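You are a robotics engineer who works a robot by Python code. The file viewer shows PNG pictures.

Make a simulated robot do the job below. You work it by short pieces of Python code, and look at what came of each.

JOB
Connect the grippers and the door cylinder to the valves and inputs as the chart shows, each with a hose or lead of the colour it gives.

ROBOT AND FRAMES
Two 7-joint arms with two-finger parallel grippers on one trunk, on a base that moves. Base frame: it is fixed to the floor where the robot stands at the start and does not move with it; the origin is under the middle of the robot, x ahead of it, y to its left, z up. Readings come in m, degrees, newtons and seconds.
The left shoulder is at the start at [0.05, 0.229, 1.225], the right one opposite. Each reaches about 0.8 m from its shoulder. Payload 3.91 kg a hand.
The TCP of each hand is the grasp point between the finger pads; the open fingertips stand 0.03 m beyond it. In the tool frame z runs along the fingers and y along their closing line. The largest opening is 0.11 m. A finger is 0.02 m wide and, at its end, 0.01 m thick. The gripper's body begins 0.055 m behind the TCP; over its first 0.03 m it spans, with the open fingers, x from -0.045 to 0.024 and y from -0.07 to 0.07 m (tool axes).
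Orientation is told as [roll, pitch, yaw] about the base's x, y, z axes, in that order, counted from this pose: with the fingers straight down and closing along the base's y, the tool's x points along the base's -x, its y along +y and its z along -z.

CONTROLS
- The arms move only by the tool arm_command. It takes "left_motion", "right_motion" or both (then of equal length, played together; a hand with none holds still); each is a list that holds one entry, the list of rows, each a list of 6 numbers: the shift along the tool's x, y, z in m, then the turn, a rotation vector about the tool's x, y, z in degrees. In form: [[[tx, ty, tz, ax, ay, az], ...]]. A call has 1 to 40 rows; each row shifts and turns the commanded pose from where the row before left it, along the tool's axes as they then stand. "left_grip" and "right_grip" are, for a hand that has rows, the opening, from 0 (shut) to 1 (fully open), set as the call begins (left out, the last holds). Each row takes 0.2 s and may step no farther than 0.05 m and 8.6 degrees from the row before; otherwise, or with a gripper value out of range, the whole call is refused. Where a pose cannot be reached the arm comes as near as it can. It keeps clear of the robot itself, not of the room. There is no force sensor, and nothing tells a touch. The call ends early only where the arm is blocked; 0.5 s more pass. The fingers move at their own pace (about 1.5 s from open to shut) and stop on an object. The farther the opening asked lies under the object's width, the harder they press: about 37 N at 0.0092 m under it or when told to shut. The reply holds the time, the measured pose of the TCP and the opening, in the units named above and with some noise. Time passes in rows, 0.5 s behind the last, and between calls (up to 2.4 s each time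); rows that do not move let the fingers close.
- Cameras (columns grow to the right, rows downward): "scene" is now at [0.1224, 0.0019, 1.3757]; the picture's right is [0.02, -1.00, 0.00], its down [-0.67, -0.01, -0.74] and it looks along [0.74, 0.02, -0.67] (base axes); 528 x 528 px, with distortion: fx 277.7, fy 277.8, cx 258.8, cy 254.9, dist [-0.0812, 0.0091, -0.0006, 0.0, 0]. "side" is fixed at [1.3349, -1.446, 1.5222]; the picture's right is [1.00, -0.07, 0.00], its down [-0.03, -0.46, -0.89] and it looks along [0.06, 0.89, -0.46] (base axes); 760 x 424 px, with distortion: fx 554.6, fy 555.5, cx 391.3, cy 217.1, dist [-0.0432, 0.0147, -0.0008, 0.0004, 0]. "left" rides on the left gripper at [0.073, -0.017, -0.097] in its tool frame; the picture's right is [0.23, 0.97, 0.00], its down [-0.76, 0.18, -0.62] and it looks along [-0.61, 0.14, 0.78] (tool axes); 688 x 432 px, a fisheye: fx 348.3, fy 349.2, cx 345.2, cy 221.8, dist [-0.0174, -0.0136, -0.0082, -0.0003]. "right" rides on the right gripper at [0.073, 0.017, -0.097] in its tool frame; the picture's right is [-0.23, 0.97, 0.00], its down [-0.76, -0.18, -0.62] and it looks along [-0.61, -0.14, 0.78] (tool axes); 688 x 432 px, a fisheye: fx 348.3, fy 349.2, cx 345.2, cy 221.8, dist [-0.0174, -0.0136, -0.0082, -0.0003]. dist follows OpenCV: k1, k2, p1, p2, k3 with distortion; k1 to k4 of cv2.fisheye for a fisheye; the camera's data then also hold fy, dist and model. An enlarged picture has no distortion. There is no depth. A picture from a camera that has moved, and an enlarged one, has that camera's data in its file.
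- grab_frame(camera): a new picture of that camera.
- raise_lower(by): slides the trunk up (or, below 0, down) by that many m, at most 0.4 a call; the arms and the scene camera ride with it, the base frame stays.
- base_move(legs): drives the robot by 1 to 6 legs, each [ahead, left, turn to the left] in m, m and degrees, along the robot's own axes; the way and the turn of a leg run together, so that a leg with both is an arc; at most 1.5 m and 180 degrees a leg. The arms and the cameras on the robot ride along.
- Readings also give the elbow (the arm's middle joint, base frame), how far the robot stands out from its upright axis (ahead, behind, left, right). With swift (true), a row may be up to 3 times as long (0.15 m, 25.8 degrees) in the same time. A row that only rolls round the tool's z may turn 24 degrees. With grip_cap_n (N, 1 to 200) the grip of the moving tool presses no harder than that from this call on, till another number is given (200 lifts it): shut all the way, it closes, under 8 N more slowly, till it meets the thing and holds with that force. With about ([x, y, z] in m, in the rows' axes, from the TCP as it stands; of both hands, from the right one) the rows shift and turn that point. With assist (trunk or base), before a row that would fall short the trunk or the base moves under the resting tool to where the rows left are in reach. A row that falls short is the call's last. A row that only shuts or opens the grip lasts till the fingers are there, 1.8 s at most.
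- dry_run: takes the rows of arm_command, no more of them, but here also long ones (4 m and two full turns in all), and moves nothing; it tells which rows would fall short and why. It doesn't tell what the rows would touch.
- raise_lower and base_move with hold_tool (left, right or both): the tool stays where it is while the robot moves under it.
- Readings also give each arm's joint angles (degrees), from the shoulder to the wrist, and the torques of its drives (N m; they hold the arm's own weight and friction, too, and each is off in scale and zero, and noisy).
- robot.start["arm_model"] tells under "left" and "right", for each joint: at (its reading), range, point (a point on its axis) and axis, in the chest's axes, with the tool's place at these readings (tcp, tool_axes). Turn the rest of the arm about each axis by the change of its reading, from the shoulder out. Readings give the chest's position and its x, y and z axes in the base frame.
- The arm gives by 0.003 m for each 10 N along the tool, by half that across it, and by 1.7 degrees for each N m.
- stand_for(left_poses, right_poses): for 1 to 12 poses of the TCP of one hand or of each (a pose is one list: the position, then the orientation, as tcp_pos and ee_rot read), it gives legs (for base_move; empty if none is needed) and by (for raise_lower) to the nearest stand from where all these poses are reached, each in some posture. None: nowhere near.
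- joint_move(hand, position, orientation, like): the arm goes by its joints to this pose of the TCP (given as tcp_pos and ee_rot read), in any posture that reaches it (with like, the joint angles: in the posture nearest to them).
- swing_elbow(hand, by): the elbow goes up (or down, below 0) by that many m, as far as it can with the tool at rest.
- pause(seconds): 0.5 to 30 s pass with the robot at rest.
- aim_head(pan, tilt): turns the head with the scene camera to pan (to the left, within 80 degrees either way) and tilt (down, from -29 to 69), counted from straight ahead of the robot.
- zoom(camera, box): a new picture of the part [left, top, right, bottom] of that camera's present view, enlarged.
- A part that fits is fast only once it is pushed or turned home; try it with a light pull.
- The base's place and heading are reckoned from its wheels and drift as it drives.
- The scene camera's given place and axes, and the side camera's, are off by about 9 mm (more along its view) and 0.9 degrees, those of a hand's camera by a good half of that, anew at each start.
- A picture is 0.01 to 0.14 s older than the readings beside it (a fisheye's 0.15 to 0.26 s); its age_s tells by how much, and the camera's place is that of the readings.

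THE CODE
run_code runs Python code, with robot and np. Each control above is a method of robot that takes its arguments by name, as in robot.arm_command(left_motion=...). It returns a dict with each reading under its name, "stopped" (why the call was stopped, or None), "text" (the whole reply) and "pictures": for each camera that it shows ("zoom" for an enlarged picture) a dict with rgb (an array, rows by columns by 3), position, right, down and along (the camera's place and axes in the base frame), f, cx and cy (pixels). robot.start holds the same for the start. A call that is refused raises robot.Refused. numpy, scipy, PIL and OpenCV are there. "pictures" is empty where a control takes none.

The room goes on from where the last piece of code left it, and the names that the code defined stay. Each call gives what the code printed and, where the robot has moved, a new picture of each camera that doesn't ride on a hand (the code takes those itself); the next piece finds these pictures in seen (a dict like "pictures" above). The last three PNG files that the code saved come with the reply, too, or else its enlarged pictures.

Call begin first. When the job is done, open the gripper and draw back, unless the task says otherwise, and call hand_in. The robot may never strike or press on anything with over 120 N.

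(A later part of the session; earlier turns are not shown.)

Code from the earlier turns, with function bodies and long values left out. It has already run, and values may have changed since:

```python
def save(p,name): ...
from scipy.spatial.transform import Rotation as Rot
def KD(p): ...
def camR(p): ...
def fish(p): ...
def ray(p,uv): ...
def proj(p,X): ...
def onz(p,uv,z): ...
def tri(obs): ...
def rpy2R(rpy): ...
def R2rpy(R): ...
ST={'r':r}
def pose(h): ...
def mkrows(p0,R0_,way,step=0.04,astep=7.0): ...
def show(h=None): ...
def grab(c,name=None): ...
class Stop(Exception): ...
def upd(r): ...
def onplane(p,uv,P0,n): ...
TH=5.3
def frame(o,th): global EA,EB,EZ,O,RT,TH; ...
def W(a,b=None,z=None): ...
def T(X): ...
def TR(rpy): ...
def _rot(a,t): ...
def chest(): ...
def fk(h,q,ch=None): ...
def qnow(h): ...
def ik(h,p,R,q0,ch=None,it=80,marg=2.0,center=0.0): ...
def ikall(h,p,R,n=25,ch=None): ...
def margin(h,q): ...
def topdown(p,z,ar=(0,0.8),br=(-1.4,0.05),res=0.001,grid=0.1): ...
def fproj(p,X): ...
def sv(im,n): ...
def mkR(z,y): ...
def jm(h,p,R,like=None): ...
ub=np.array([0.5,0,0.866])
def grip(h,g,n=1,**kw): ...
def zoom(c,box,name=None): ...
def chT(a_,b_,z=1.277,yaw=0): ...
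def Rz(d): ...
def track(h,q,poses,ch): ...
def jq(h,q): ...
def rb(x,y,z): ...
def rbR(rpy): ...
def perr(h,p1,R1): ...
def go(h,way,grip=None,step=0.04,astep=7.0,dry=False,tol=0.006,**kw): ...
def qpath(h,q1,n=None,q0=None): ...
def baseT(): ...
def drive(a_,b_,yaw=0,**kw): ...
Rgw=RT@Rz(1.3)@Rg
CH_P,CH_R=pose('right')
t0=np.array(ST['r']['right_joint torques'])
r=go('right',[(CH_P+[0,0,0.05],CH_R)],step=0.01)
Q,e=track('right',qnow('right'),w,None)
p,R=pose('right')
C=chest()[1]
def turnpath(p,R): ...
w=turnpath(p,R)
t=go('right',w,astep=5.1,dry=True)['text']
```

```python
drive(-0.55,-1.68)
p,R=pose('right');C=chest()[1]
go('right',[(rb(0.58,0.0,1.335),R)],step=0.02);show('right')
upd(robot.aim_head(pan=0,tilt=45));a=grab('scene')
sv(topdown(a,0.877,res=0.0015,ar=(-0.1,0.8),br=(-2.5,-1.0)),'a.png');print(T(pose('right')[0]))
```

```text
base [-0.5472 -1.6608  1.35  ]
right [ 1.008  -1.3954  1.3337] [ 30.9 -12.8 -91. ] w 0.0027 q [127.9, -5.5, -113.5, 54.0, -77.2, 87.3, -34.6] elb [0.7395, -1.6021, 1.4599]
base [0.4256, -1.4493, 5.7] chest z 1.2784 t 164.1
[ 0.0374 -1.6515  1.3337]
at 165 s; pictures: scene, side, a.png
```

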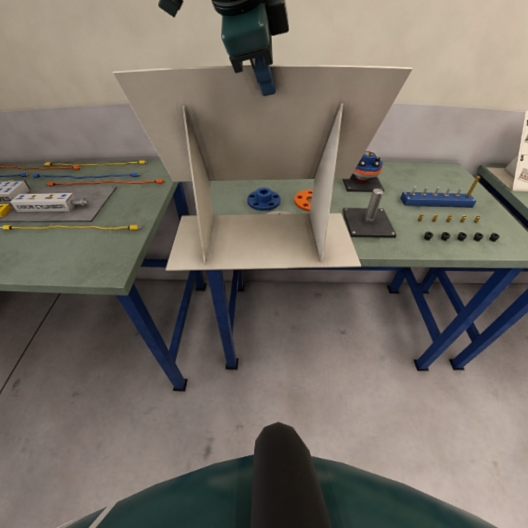

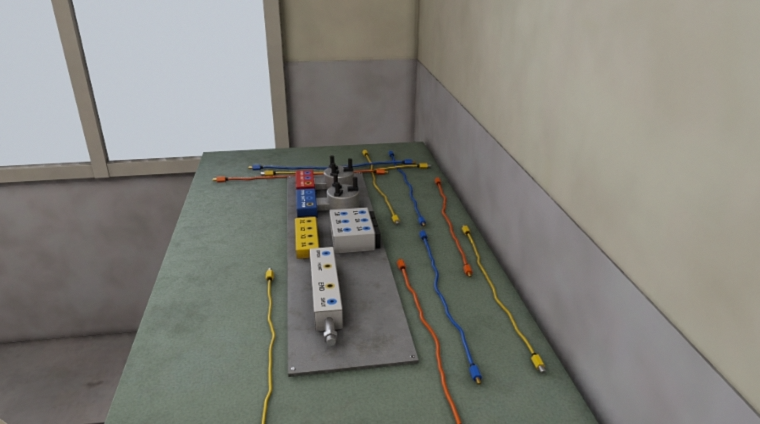

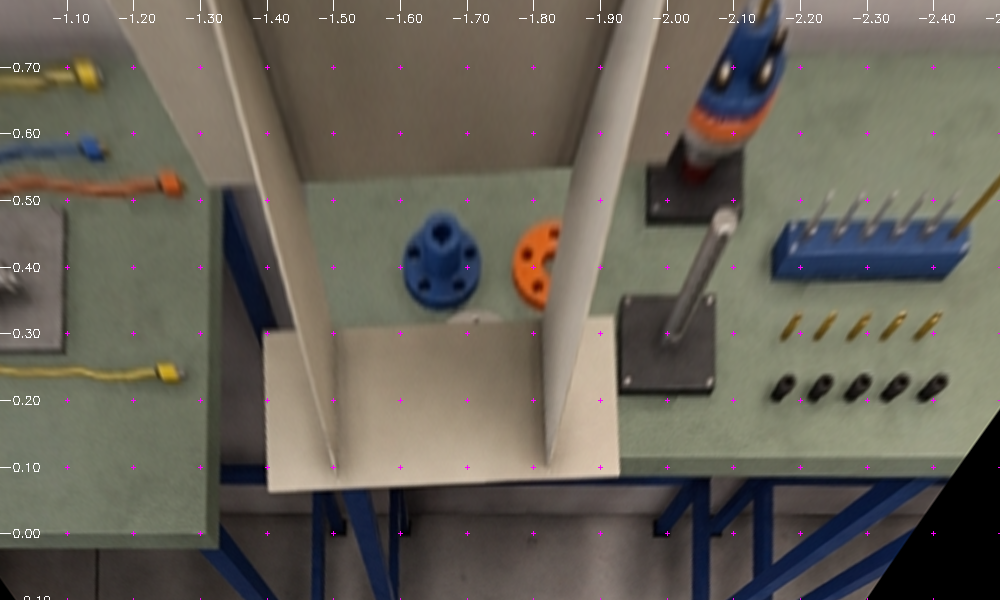

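```python
A1=a
print('foot near',T(onz(A1,[(166,269),(360,266)],0.997)),'far',T(onz(A1,[(183,215),(342,213)],0.997)))
p,R=pose('right');go('right',[(p,Rz(-1.6)@R)])
drive(-0.17,-1.70,yaw=0)
upd(robot.aim_head(pan=0,tilt=45));A2=grab('scene');show('right')
sv(topdown(A2,0.877,res=0.0015,ar=(-0.1,0.8),br=(-2.5,-1.0)),'a.png');print(T(pose('right')[0]))
```

```text
foot near [[-0.0416 -1.46    0.997 ]
 [-0.0257 -1.8681  0.997 ]] far [[ 0.145  -1.4561  0.997 ]
 [ 0.1612 -1.8662  0.997 ]]
base [-0.1566 -1.7065 -0.25  ]
right [ 1.4001 -1.4233  1.3344] [ 31.1 -12.9 -93.9] w 0.0027 q [128.0, -6.0, -113.8, 53.5, -77.2, 88.0, -33.4] elb [1.1277, -1.6221, 1.4594]
base [0.8189, -1.465, 4.1] chest z 1.2773 t 169.7
[ 0.4264 -1.709   1.3344]
at 170 s; pictures: scene, side, a.png
```

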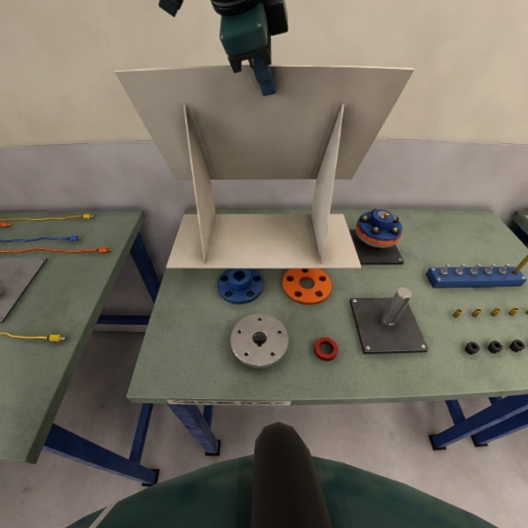

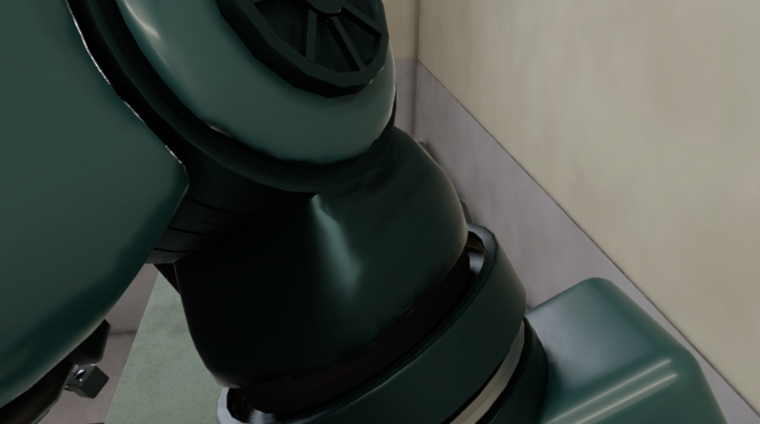

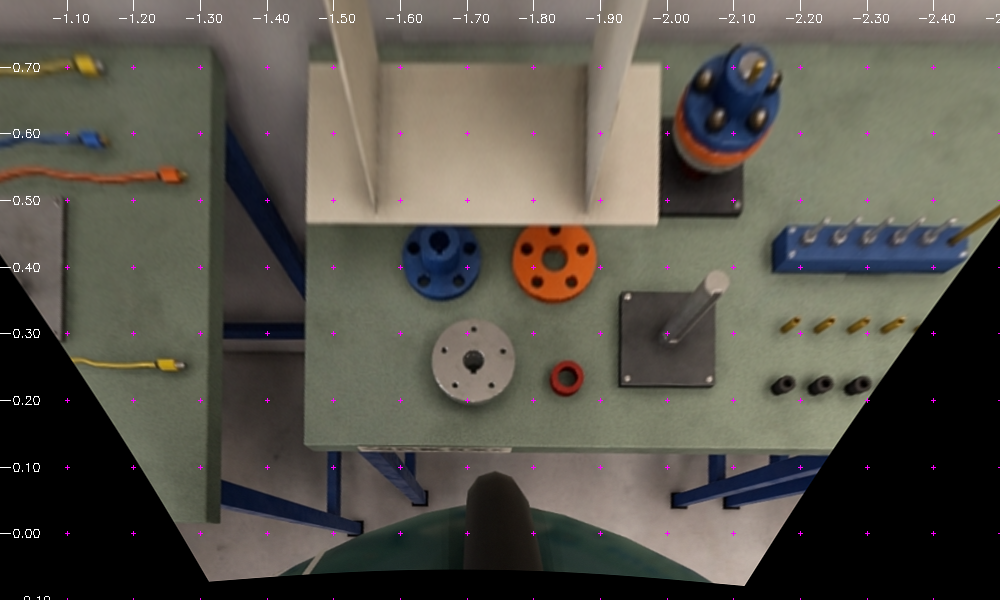

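```python
print('foot near',T(onz(A2,[(167,268),(361,268)],0.997)),'far',T(onz(A2,[(184,214),(344,214)],0.997)))
p,R=pose('right');go('right',[(p+[0,0,-0.04],R)],step=0.02)
p,R=pose('right');go('right',[(p-0.06*EB,R)],step=0.02)
drive(-0.11,-1.64);show('right');print(T(pose('right')[0]))
p,R=pose('right');tp=T(p);tp[0]=0.566;tp[1]=-1.70
t=go('right',[(W(tp),R)],dry=True)['text'];print(t)
if 'short' not in t: go('right',[(W(tp),R)],step=0.015);show('right')
A3=grab('scene');sv(topdown(A3,0.877,res=0.0015,ar=(-0.1,0.8),br=(-2.5,-1.0)),'a.png')
```

```text
foot near [[ 0.3548 -1.5169  0.997 ]
 [ 0.3521 -1.9245  0.997 ]] far [[ 0.5429 -1.518   0.997 ]
 [ 0.5405 -1.9309  0.997 ]]
base [-0.1103 -1.6401 -0.25  ]
right [ 1.4425 -1.4119  1.2962] [ 31.3 -13.  -94.1] w 0.0027 q [128.0, 5.9, -116.3, 70.7, -81.1, 82.3, -27.8] elb [1.1745, -1.6164, 1.4586]
base [0.8597, -1.3953, 4.1] chest z 1.2786 t 173.9
[ 0.4696 -1.7008  1.2962]
every row is in reach
right [ 1.5403 -1.4036  1.2943] [ 31.3 -13.  -94.1] w 0.0027 q [113.9, -10.7, -116.4, 24.6, -82.1, 82.7, -53.2] elb [1.1989, -1.5231, 1.3923]
base [0.8598, -1.3951, 4.1] chest z 1.2786 t 175.7
at 176 s; pictures: scene, side, a.png
```

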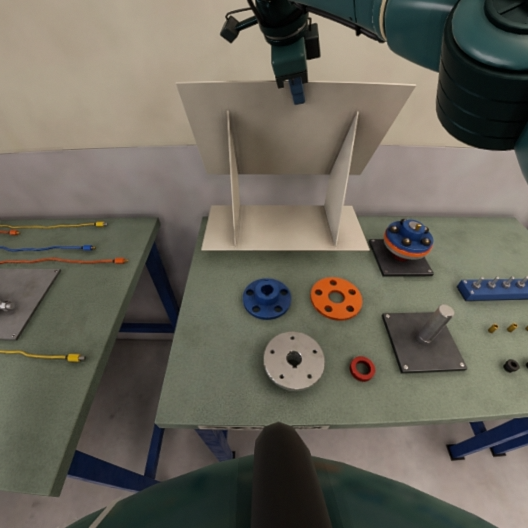

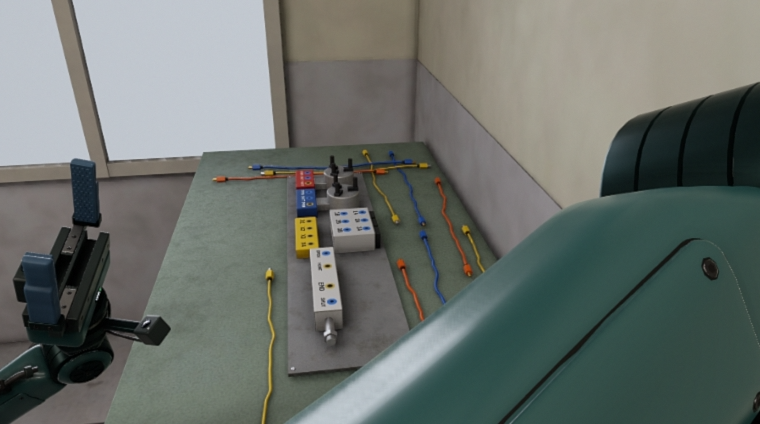

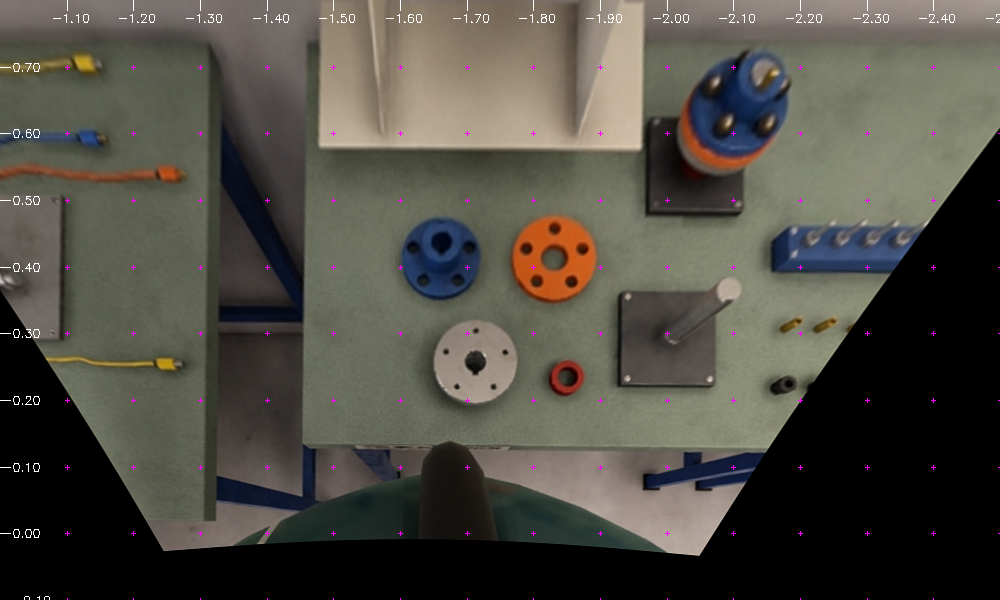

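```python
p,R=pose('right');tp=T(p);tp[0]=0.576;tp[2]=CH_P[2]+0.02
go('right',[(W(tp),R)],step=0.012);show('right');print(ST['r']['right_joint torques'])
A3=grab('scene');sv(topdown(A3,0.877,res=0.001,ar=(0.2,0.8),br=(-2.2,-1.3)),'a.png')
```

```text
right [ 1.5474 -1.4031  1.2335] [ 31.3 -13.  -94.1] w 0.0027 q [109.8, -8.1, -118.2, 32.0, -84.5, 77.2, -46.9] elb [1.2107, -1.5362, 1.3739]
base [0.8598, -1.3951, 4.1] chest z 1.2786 t 177.7
[19.34, 3.34, 2.41, -3.76, -1.11, -0.41, -0.08]
at 178 s; pictures: scene, side, a.png
```

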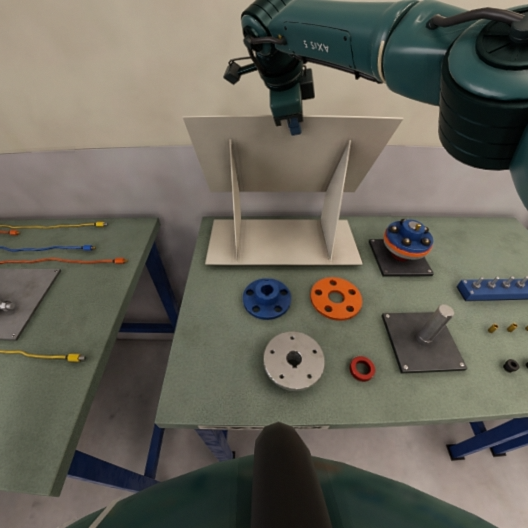

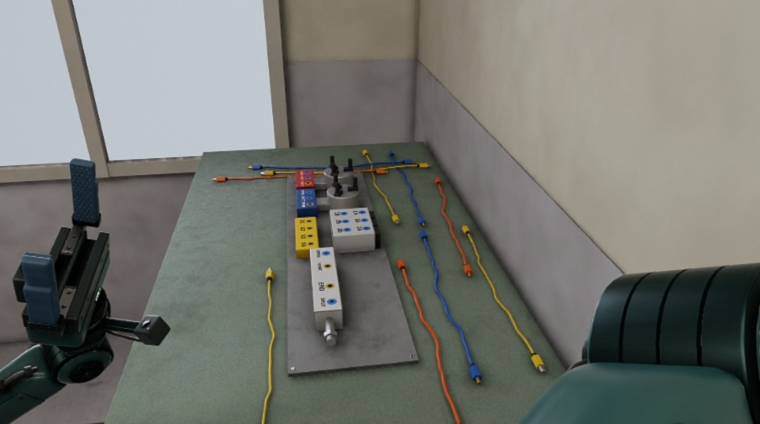

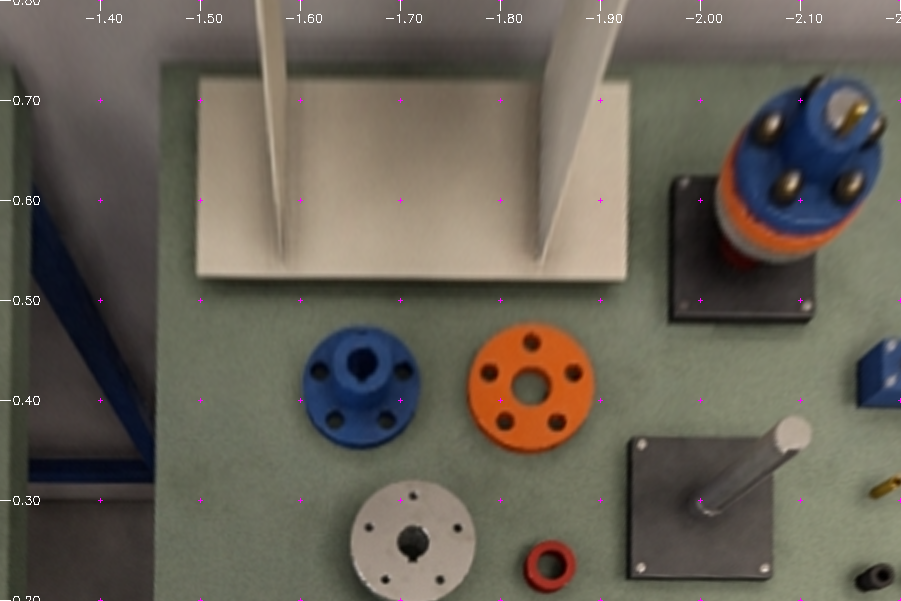

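```python
def dmove(h,d,R=None,**kw):
    # shift of the commanded pose, in base axes
    p,Rm=pose(h);rows=mkrows(p,Rm,[(p+np.array(d,float),Rm if R is None else R)],kw.pop('step',0.02),7)
    return upd(robot.arm_command(**{h+'_motion':[rows]},**kw))
for i in range(9):
    r=dmove('right',[0,0,-0.003]);tq=np.array(r['right_joint torques']);print(r['right_tcp_pos'],r['right_ee_rot'],tq)
    if tq[4]>-0.75 or tq[0]<17: break
A3=grab('scene');sv(topdown(A3,0.877,res=0.001,ar=(0.2,0.8),br=(-2.2,-1.3)),'a.png')
```

```text
[1.5486, -1.4032, 1.2302] [31.3, -13.0, -94.1] [18.65  3.1   2.49 -3.61 -1.16 -0.45 -0.04]
[1.5498, -1.4032, 1.2266] [31.2, -13.0, -94.2] [18.69  3.24  2.63 -3.98 -1.07 -0.41  0.02]
[1.5497, -1.4026, 1.2245] [31.2, -13.0, -94.2] [18.13  2.08  2.46 -3.55 -1.14 -0.5  -0.07]
[1.5493, -1.4027, 1.2215] [31.1, -13.1, -94.1] [18.18  2.08  2.95 -3.62 -0.97 -0.28 -0.03]
[1.5486, -1.4029, 1.2185] [31.3, -12.9, -94.2] [18.62  3.17  2.49 -4.36 -1.17 -0.32  0.  ]
[1.5491, -1.4024, 1.216] [31.3, -12.9, -94.2] [18.96  2.78  2.71 -3.46 -1.05 -0.28 -0.08]
[1.5464, -1.4028, 1.215] [31.3, -13.1, -94.1] [15.95  3.08  2.18 -2.95 -0.73 -0.23  0.13]
at 181 s; pictures: scene, side, a.png
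```

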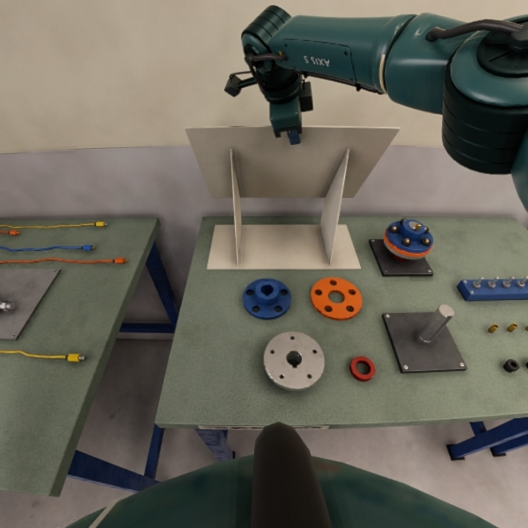

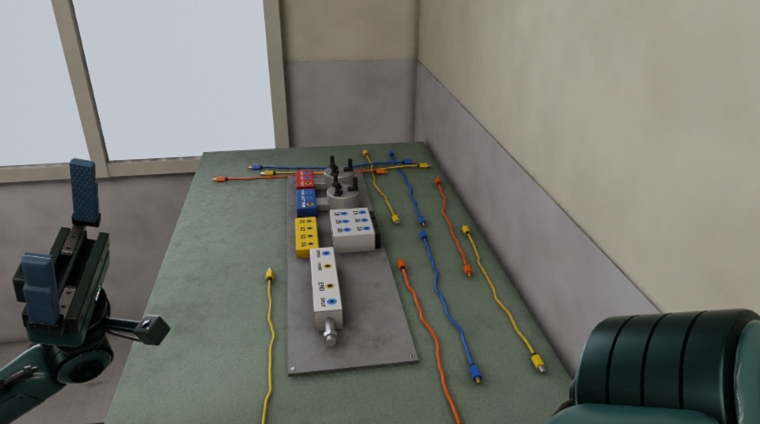

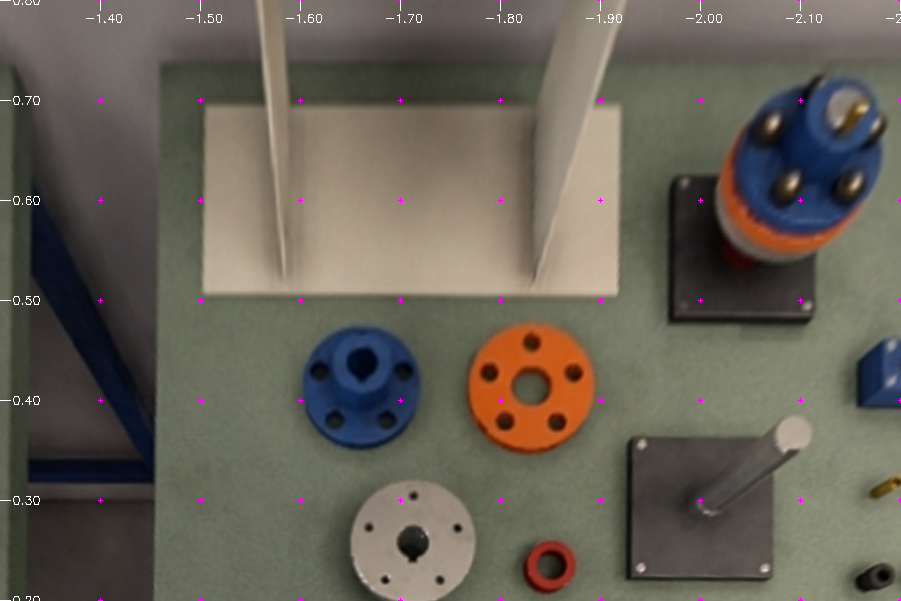

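```python
PK=dict(base=baseT(),tcp=T(pose('right')[0]),R=RT.T@pose('right')[1],q=qnow('right'),scene=A3,chest=chest(),world=pose('right'))
grip('right',0.4)
PK['hand']=grab('right')
p,R=pose('right');go('right',[(p-0.09*R[:,2],R)],step=0.015)
PK['hand2']=grab('right');PK['world2']=pose('right')
p,R=pose('right');go('right',[(p+[0,0,0.02]-0.1*EA-0.1*EB,R)]);show('right')
drive(-0.42,-1.64)
```

```text
right [ 1.4095 -1.4891  1.3049] [ 31.5 -13.2 -94. ] w 0.044 q [134.2, 21.0, -117.2, 89.2, -83.0, 82.3, -25.7] elb [1.1497, -1.6965, 1.4783]
base [0.8598, -1.3952, 4.1] chest z 1.2787 t 185.9
base [-0.4285 -1.6377 -0.95  ]
at 188 s; pictures: scene, side
```

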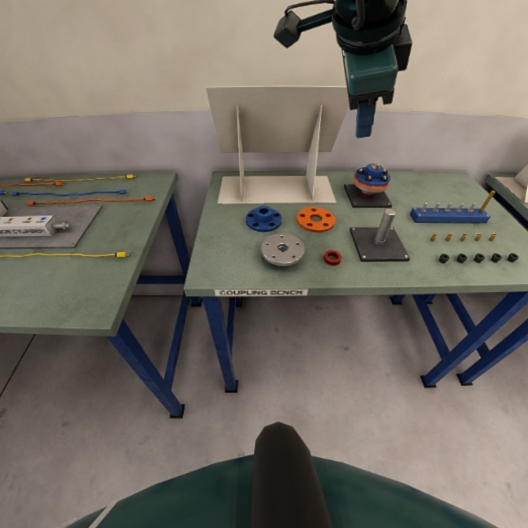

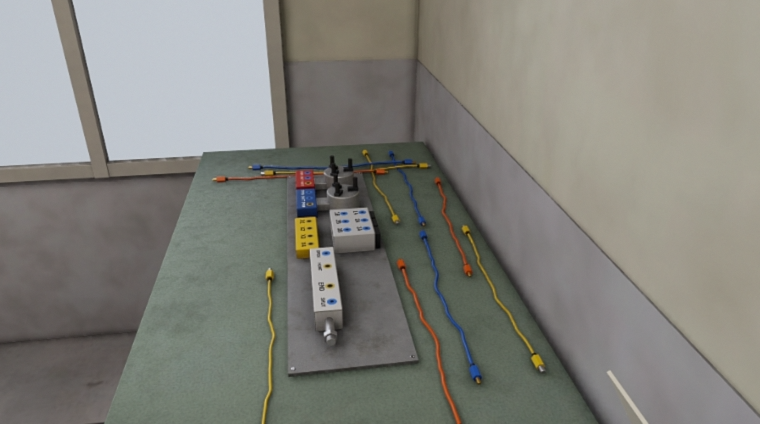

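```python
drive(-0.42,-0.64)
upd(robot.aim_head(pan=0,tilt=42));a=grab('scene');show()
sv(topdown(a,0.877,res=0.0012,ar=(-0.1,0.8),br=(-1.4,0.1)),'a.png')
```

```text
base [-0.4289 -0.6309 -0.15  ]
left [ 0.6895 -0.0519  1.2795] [ 163.5  -14.7 -174.4] w 0.1103 q [-24.8, 9.8, 34.6, 132.2, -0.1, 59.2, 31.1] elb [0.3857, -0.1214, 0.9956]
right [ 1.0193 -0.5012  1.3044] [ 31.2 -13.2 -93.7] w 0.044 q [134.1, 20.8, -117.2, 88.8, -82.9, 82.5, -25.8] elb [0.7626, -0.7128, 1.4792]
base [0.4655, -0.4133, 4.2] chest z 1.2788 t 198.5
at 198 s; pictures: scene, side, a.png
```

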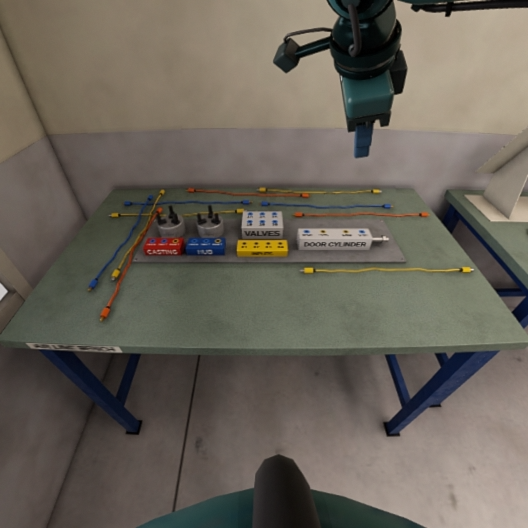

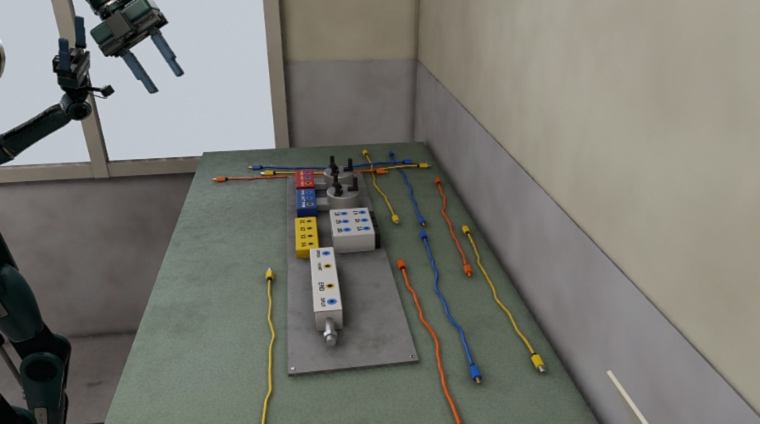

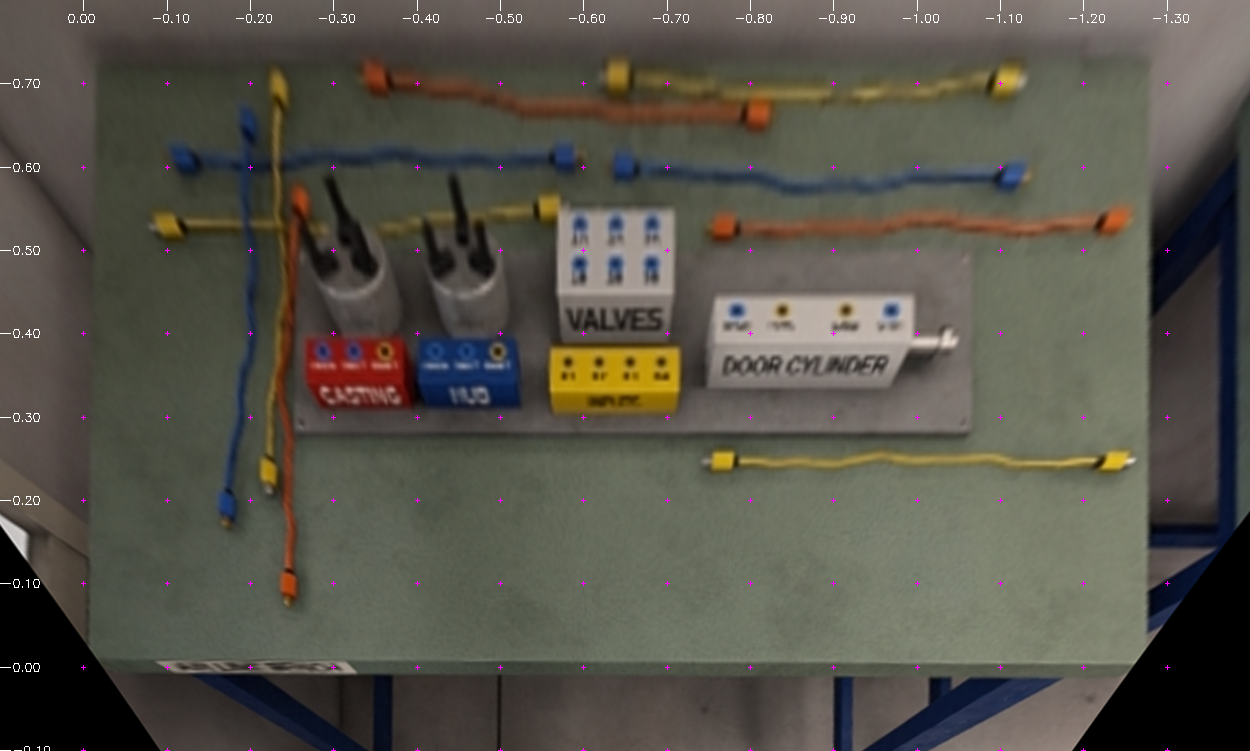

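```python
frame(W(0.008,-0.008,0),TH-0.3)
PHI=45
def Rpick(az,phi=None):
    # plug points along azimuth az (deg, bench frame, 0 = away, 90 = left); camera on the tip side
    phi=np.radians(PHI if phi is None else phi);p=np.array([np.cos(np.radians(az)),np.sin(np.radians(az)),0])
    z=np.cos(phi)*p-np.sin(phi)*EZ;x=np.sin(phi)*p+np.cos(phi)*EZ
    return np.c_[x,np.cross(z,x),z]
def Rins(az,phi=None):
    # tool points towards azimuth az, plug straight down
    phi=np.radians(PHI if phi is None else phi);hh=np.array([np.cos(np.radians(az)),np.sin(np.radians(az)),0])
    z=-np.cos(phi)*EZ+np.sin(phi)*hh;x=-np.sin(phi)*EZ-np.cos(phi)*hh
    return np.c_[x,np.cross(z,x),z]
def best(h,p,R,ch,n=14):
    qs=[q for q in ikall(h,p,R,n,ch) if q[1]<95 and abs(q[2])<140]
    out={}
    for q in qs:
        q,e=ik(h,p,R,q,ch,it=40,center=0.2)
        if e>1e-3: continue
        k=int(np.sign(q[5]))
        if k not in out or margin(h,q)>margin(h,out[k]): out[k]=q
    return out
ch=chT(-0.19,-0.63)
for n,p,R in [('ins X',(0.33,-0.63,0.95),Rins(0)),('ins X az30',(0.33,-0.63,0.95),Rins(30)),('ins X az-30',(0.33,-0.63,0.95),Rins(-30)),('ins V',(0.47,-0.63,0.97),Rins(0)),('ins D',(0.36,-0.9,0.96),Rins(0)),
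  ('pick L',(0.2,-0.74,0.9),Rpick(90)),('pick R',(0.2,-0.9,0.9),Rpick(-90)),('pick far',(0.3,-0.8,0.9),Rpick(0)),('pick near',(0.12,-0.8,0.9),Rpick(180))]:
    o=best('right',W(p),RT@R,ch)
    print(n,[(q.round().astype(int).tolist(),round(margin('right',q)),round(fk('right',q,ch)[2][3][2],2)) for q in o.values()])
```

```text
ins X [([85, 8, -120, 93, -147, 68, -68], 17, np.float64(1.24)), ([22, -3, -42, 93, -17, -78, 43], 20, np.float64(1.0))]
ins X az30 [([58, 26, -86, 97, 24, -53, 56], 47, np.float64(1.13)), ([59, 26, -87, 97, -156, 53, -123], 8, np.float64(1.13))]
ins X az-30 [([39, -4, -60, 78, -14, -99, 83], 16, np.float64(1.04)), ([83, -4, -119, 78, -132, 85, -54], 19, np.float64(1.23))]
ins V [([78, 3, -105, 57, -140, 52, -99], 24, np.float64(1.21)), ([69, 4, -88, 57, 29, -58, 72], 27, np.float64(1.17))]
ins D [([37, 51, -55, 103, -157, 56, -126], 7, np.float64(1.12)), ([54, 56, -78, 103, 24, -52, 67], 41, np.float64(1.17))]
pick L [([51, 52, -85, 101, -78, 39, -62], 43, np.float64(1.15))]
pick R [([74, 32, -116, 99, 59, -103, -12], 12, np.float64(1.19)), ([5, -16, -3, 99, 118, 100, 81], 7, np.float64(0.98))]
pick far [([16, 31, -43, 107, 0, -65, -128], 37, np.float64(1.02))]
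pick near [([60, 36, -93, 88, -78, 96, -127], 19, np.float64(1.15)), ([66, 35, -102, 88, 107, -92, 51], 23, np.float64(1.17))]
at 198 s; pictures: none, as the robot has not moved
```

```python
def symR(R): 
    M=np.diag([1,-1,1.]);return M@R@np.diag([1,-1,1.])
C=chest()[1]
for h,sg in (('right',-1),('left',1)):
    p=rb(0.50,0.2*sg,1.15);R=C@Rins(-15*sg,40)
    o=best(h,p,R,None,25);q=o[-1];print(h,q.round())
    try: jm(h,p,R,q)
    except robot.Refused as ex: print('refused',ex)
    show(h)
```

```text
right [ 93.  60. -90. 122.  61. -65.  54.]
right [ 0.983  -0.5721  1.15  ] [  0.2 -39.9  19.1] w 0.044 q [91.4, 60.0, -88.0, 121.6, 61.7, -65.9, 52.8] elb [0.7245, -0.878, 1.2841]
base [0.4655, -0.4133, 4.2] chest z 1.2768 t 202.4
left [ 72.  57. -65. 122.  58. -75.  47.]
left [ 0.9511 -0.1727  1.1494] [  0.  -40.  -10.7] w 0.1103 q [72.8, 57.7, -66.1, 121.9, 57.9, -74.8, 47.6] elb [0.6581, 0.0861, 1.2301]
base [0.4655, -0.4133, 4.2] chest z 1.2773 t 206.3
at 206 s; pictures: scene, side
```

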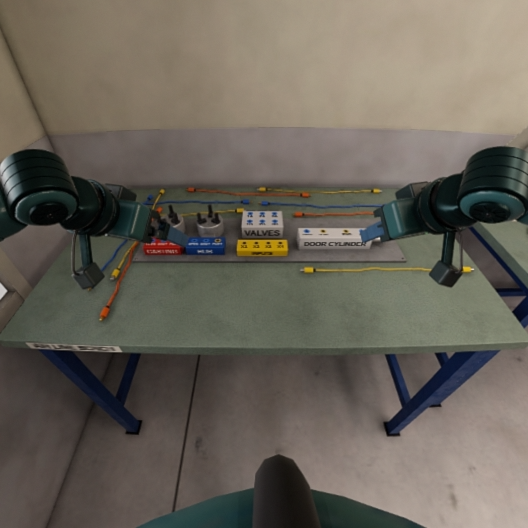

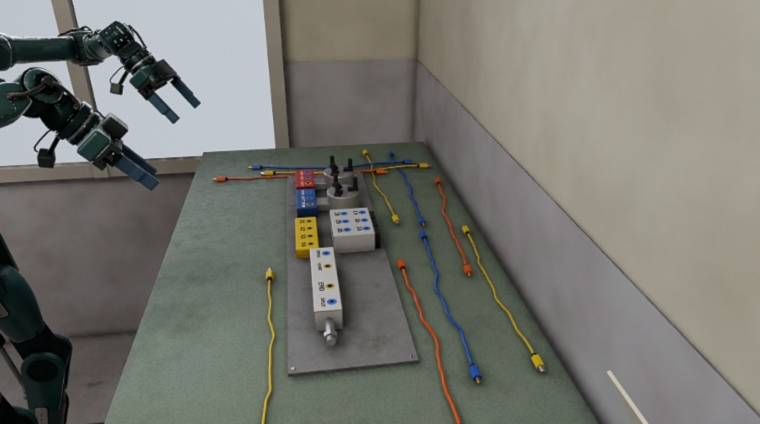

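```python
drive(-0.20,-0.63)
zoom('side',[0,120,260,424],'a.png')
upd(robot.aim_head(pan=0,tilt=52))
go('right',[(W(0.28,-0.80,1.12),RT@Rins(10,5))],grip=1);go('left',[(W(0.28,-0.42,1.12),RT@Rins(-10,5))]);show()
L=grab('left','b.png');Rr=grab('right','c.png')
```

```text
base [-0.1926 -0.623   0.25  ]
left [ 1.1618 -0.1578  1.1194] [ 0.  -5.  -6.1] w 0.1103 q [78.3, 45.4, -68.8, 103.2, 81.1, -100.8, 44.5] elb [0.95, 0.0572, 1.2361]
right [ 1.1892 -0.5369  1.1203] [ 0.1 -5.2 14.1] w 0.1097 q [93.4, 43.2, -88.5, 102.7, 89.4, -89.8, 49.6] elb [1.0198, -0.8004, 1.2891]
base [0.7049, -0.3946, 3.9] chest z 1.2754 t 212.6
at 213 s; pictures: scene, side, a.png, b.png, c.png
```

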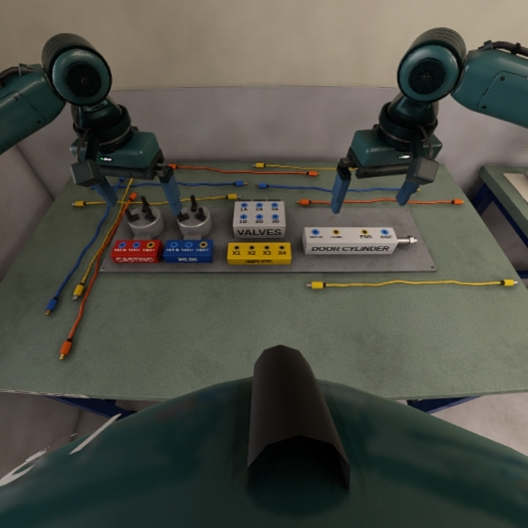

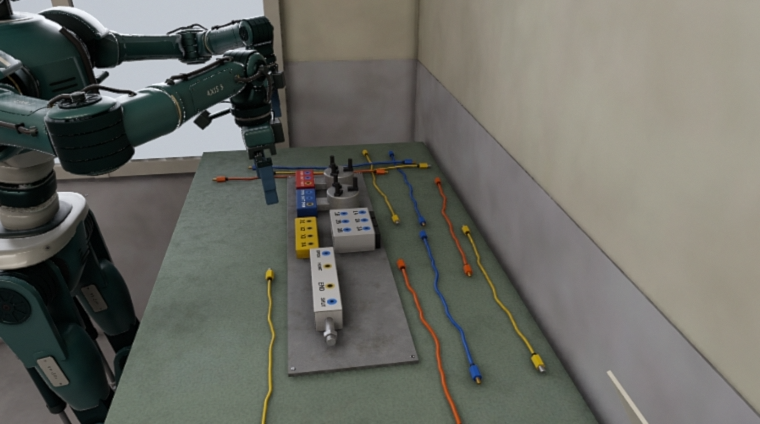

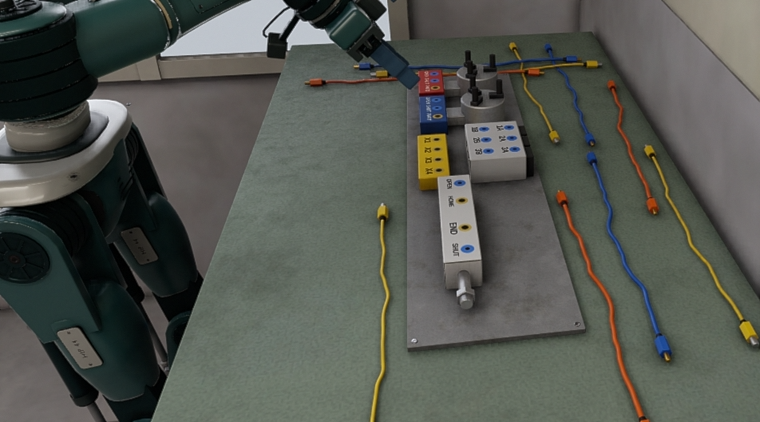

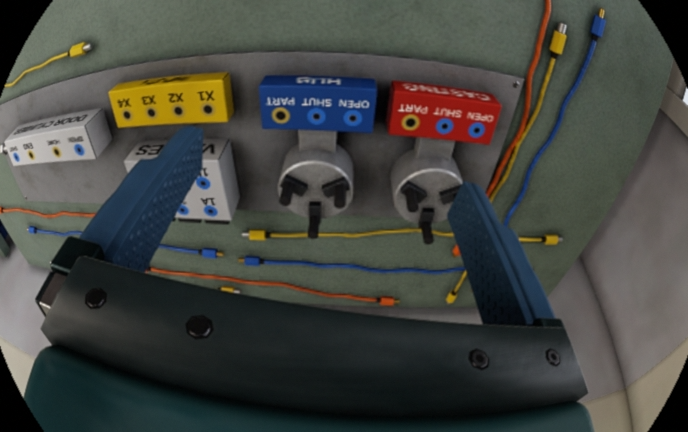

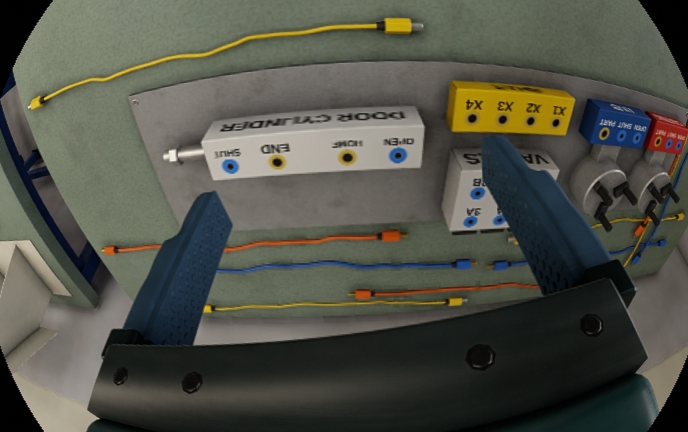

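```python
SC=seen['scene']
for n,o in dict(X1=[(L,(208,110)),(Rr,(555,122))],X4=[(L,(126,115)),(Rr,(472,118))],HP=[(L,(280,115)),(Rr,(604,135))],CP=[(L,(411,122)),(Rr,(658,144))],DO=[(L,(80,147)),(Rr,(398,155))],DS=[(L,(17,156)),(Rr,(231,166))]).items():
    X,e=tri(o);print(n,T(X),e[0])
print(T(onz(L,[(477,130),(445,127),(411,122),(353,118),(316,117),(280,115),(208,110),(178,111),(151,113),(126,115)],0.915)))
print(T(onz(L,[(211,211),(204,183),(183,211)],0.94)),T(onz(Rr,[(470,222),(477,193)],0.94)))
CAL=[]
def rec(h):
    robot.pause(seconds=0.5)
    r=upd(robot.grab_frame(camera=h));p=r['pictures'][h]
    d=dict(h=h,pic=p,tcp=pose(h),q=qnow(h),ch=chest());CAL.append(d);return d
r=robot.grab_frame(camera='left');print([k for k in r.keys()])
```

```text
X1 [ 0.3496 -0.5626  0.8984] 0.005409234550591914
X4 [ 0.3485 -0.6694  0.9   ] 0.005888665056782054
HP [ 0.3544 -0.4843  0.9065] 0.007307096401318739
CP [ 0.3551 -0.356   0.9073] 0.008353746301612503
DO [ 0.3784 -0.7488  0.9178] 0.007745507235926547
DS [ 0.3803 -0.9191  0.9163] 0.006872553300582332
[[ 0.3426 -0.2903  0.915 ]
 [ 0.3436 -0.324   0.915 ]
 [ 0.342  -0.3582  0.915 ]
 [ 0.3424 -0.4131  0.915 ]
 [ 0.3432 -0.4476  0.915 ]
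 [ 0.342  -0.4817  0.915 ]
 [ 0.3358 -0.554   0.915 ]
 [ 0.3352 -0.5877  0.915 ]
 [ 0.3353 -0.6211  0.915 ]
 [ 0.3349 -0.6552  0.915 ]]
[[ 0.4456 -0.5628  0.94  ]
 [ 0.4068 -0.5626  0.94  ]
 [ 0.4476 -0.5988  0.94  ]] [[ 0.4652 -0.6641  0.94  ]
 [ 0.4229 -0.6643  0.94  ]]
['stopped', 'text', 'taken', 'pictures']
at 213 s; pictures: none, as the robot has not moved
```

```python
def rec(h):
    upd(robot.pause(seconds=0.5))
    p=grab(h)
    d=dict(h=h,pic=p,tcp=pose(h),q=qnow(h),ch=chest());CAL.append(d);return d
def Rx(d): return Rot.from_euler('x',d,degrees=True).as_matrix()
def Ry(d): return Rot.from_euler('y',d,degrees=True).as_matrix()
def trygo(h,way,**kw):
    t=go(h,way,dry=True)['text']
    if 'short' in t: print('skip',t[:160]);return False
    go(h,way,**kw);return True
def calrun(h,sg,b0):
    P=[((0.28,0,1.12),0,5,0),((0.30,0,1.04),0,10,0),((0.27,0.10,1.03),30,20,0),((0.30,0.14,1.08),55,10,0),((0.24,0.05,1.02),10,30,15),((0.22,-0.05,1.02),-20,30,0),
       ((0.32,-0.10,1.06),-45,10,0),((0.36,-0.02,1.10),-70,0,0),((0.38,0.0,1.10),-20,-10,-15),((0.36,0.12,1.06),0,0,10),((0.25,0.16,1.0),20,25,0)]
    for (a_,db,z),az,ph,ro in P:
        if trygo(h,[(W(a_,b0+sg*db,z),RT@Rx(ro*sg)@Rins(az*sg,ph))]): rec(h)
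    show(h)
go('left',[(W(0.2,-0.25,1.15),RT@Rins(0,20))])
calrun('right',1,-0.76)
```

```text
right [ 1.1437 -0.3379  0.9983] [  0.2 -25.   23.7] w 0.1097 q [75.2, 16.7, -93.9, 104.0, 50.5, -77.1, 72.4] elb [1.0667, -0.6718, 1.1983]
base [0.7049, -0.3946, 3.9] chest z 1.2776 t 235.2
at 235 s; pictures: scene, side
```

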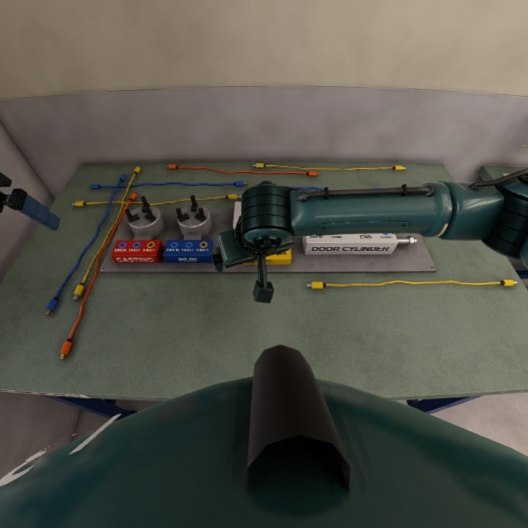

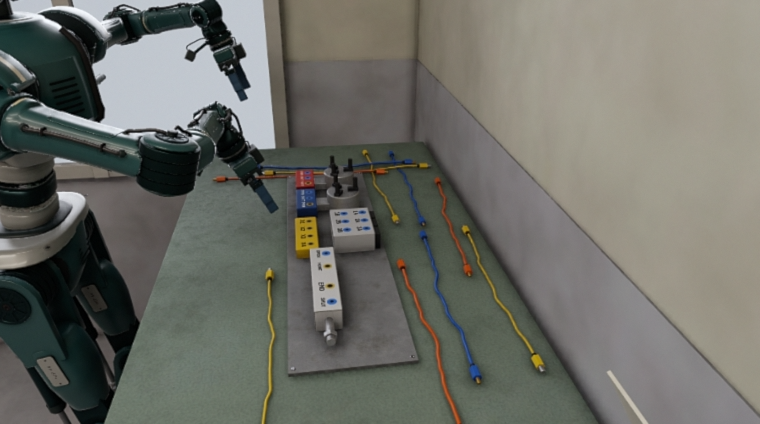

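```python
go('right',[(W(0.22,-0.7,1.15),RT@Rins(10,20)),(W(0.2,-1.0,1.15),RT@Rins(0,20))])
calrun('left',-1,-0.47)
print(len(CAL))
```

```text
left [ 1.1486 -0.3676  1.001 ] [ -0.1 -25.  -15.9] w 0.1103 q [68.7, 21.1, -86.6, 107.0, 47.0, -81.0, 66.4] elb [1.0047, -0.0504, 1.1702]
base [0.7049, -0.3946, 3.9] chest z 1.2789 t 260.5
22
at 260 s; pictures: scene, side
```

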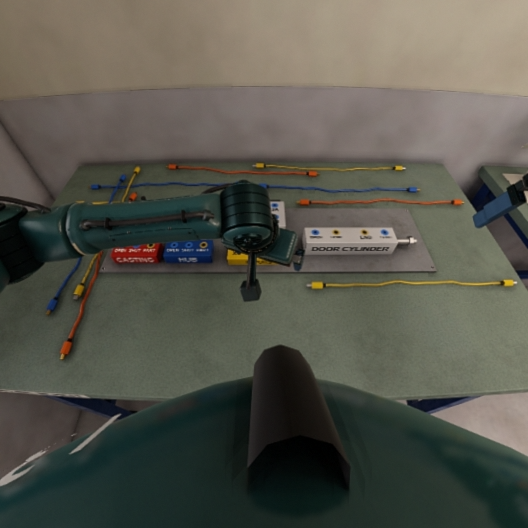

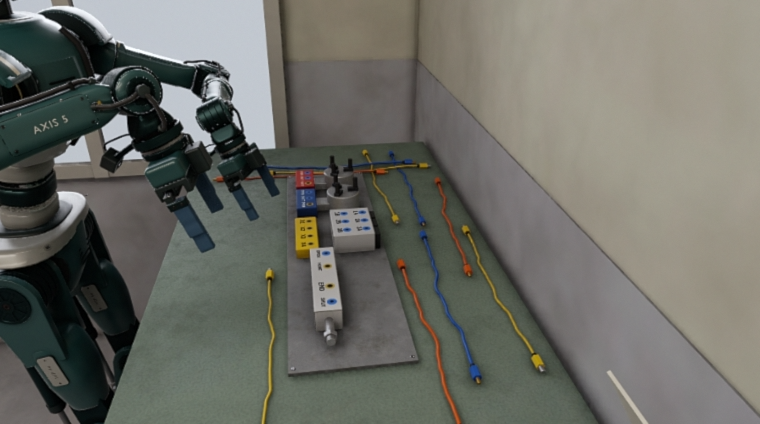

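```python
ims=[topdown(CAL[i]['pic'],0.91,ar=(0.28,0.52),br=(-0.98,-0.25),res=0.0006,grid=0.05) for i in (2,9,12,20)]
sv(np.vstack(ims[:2]),'a.png');sv(np.vstack(ims[2:]),'b.png')
p=CAL[3]['pic'];P,R=CAL[3]['tcp'];print(R.T@(p['position']-P),R.T@camR(p))
p=CAL[5]['pic'];P,R=CAL[5]['tcp'];print(R.T@(p['position']-P),R.T@camR(p))
p=CAL[7]['pic'];P,R=CAL[7]['tcp'];print(R.T@(p['position']-P),R.T@camR(p))
```

```text
[ 0.0722  0.0159 -0.0958] [[-0.2272 -0.761  -0.6077]
 [ 0.9738 -0.1778 -0.1414]
 [-0.0004 -0.624   0.7815]]
[ 0.0724  0.0176 -0.0957] [[-0.2273 -0.7619 -0.6066]
 [ 0.9738 -0.1776 -0.1418]
 [ 0.0003 -0.6229  0.7823]]
[ 0.0734  0.0189 -0.0964] [[-0.2253 -0.7614 -0.6079]
 [ 0.9743 -0.1771 -0.1393]
 [-0.0016 -0.6236  0.7817]]
at 260 s; pictures: a.png, b.png
```

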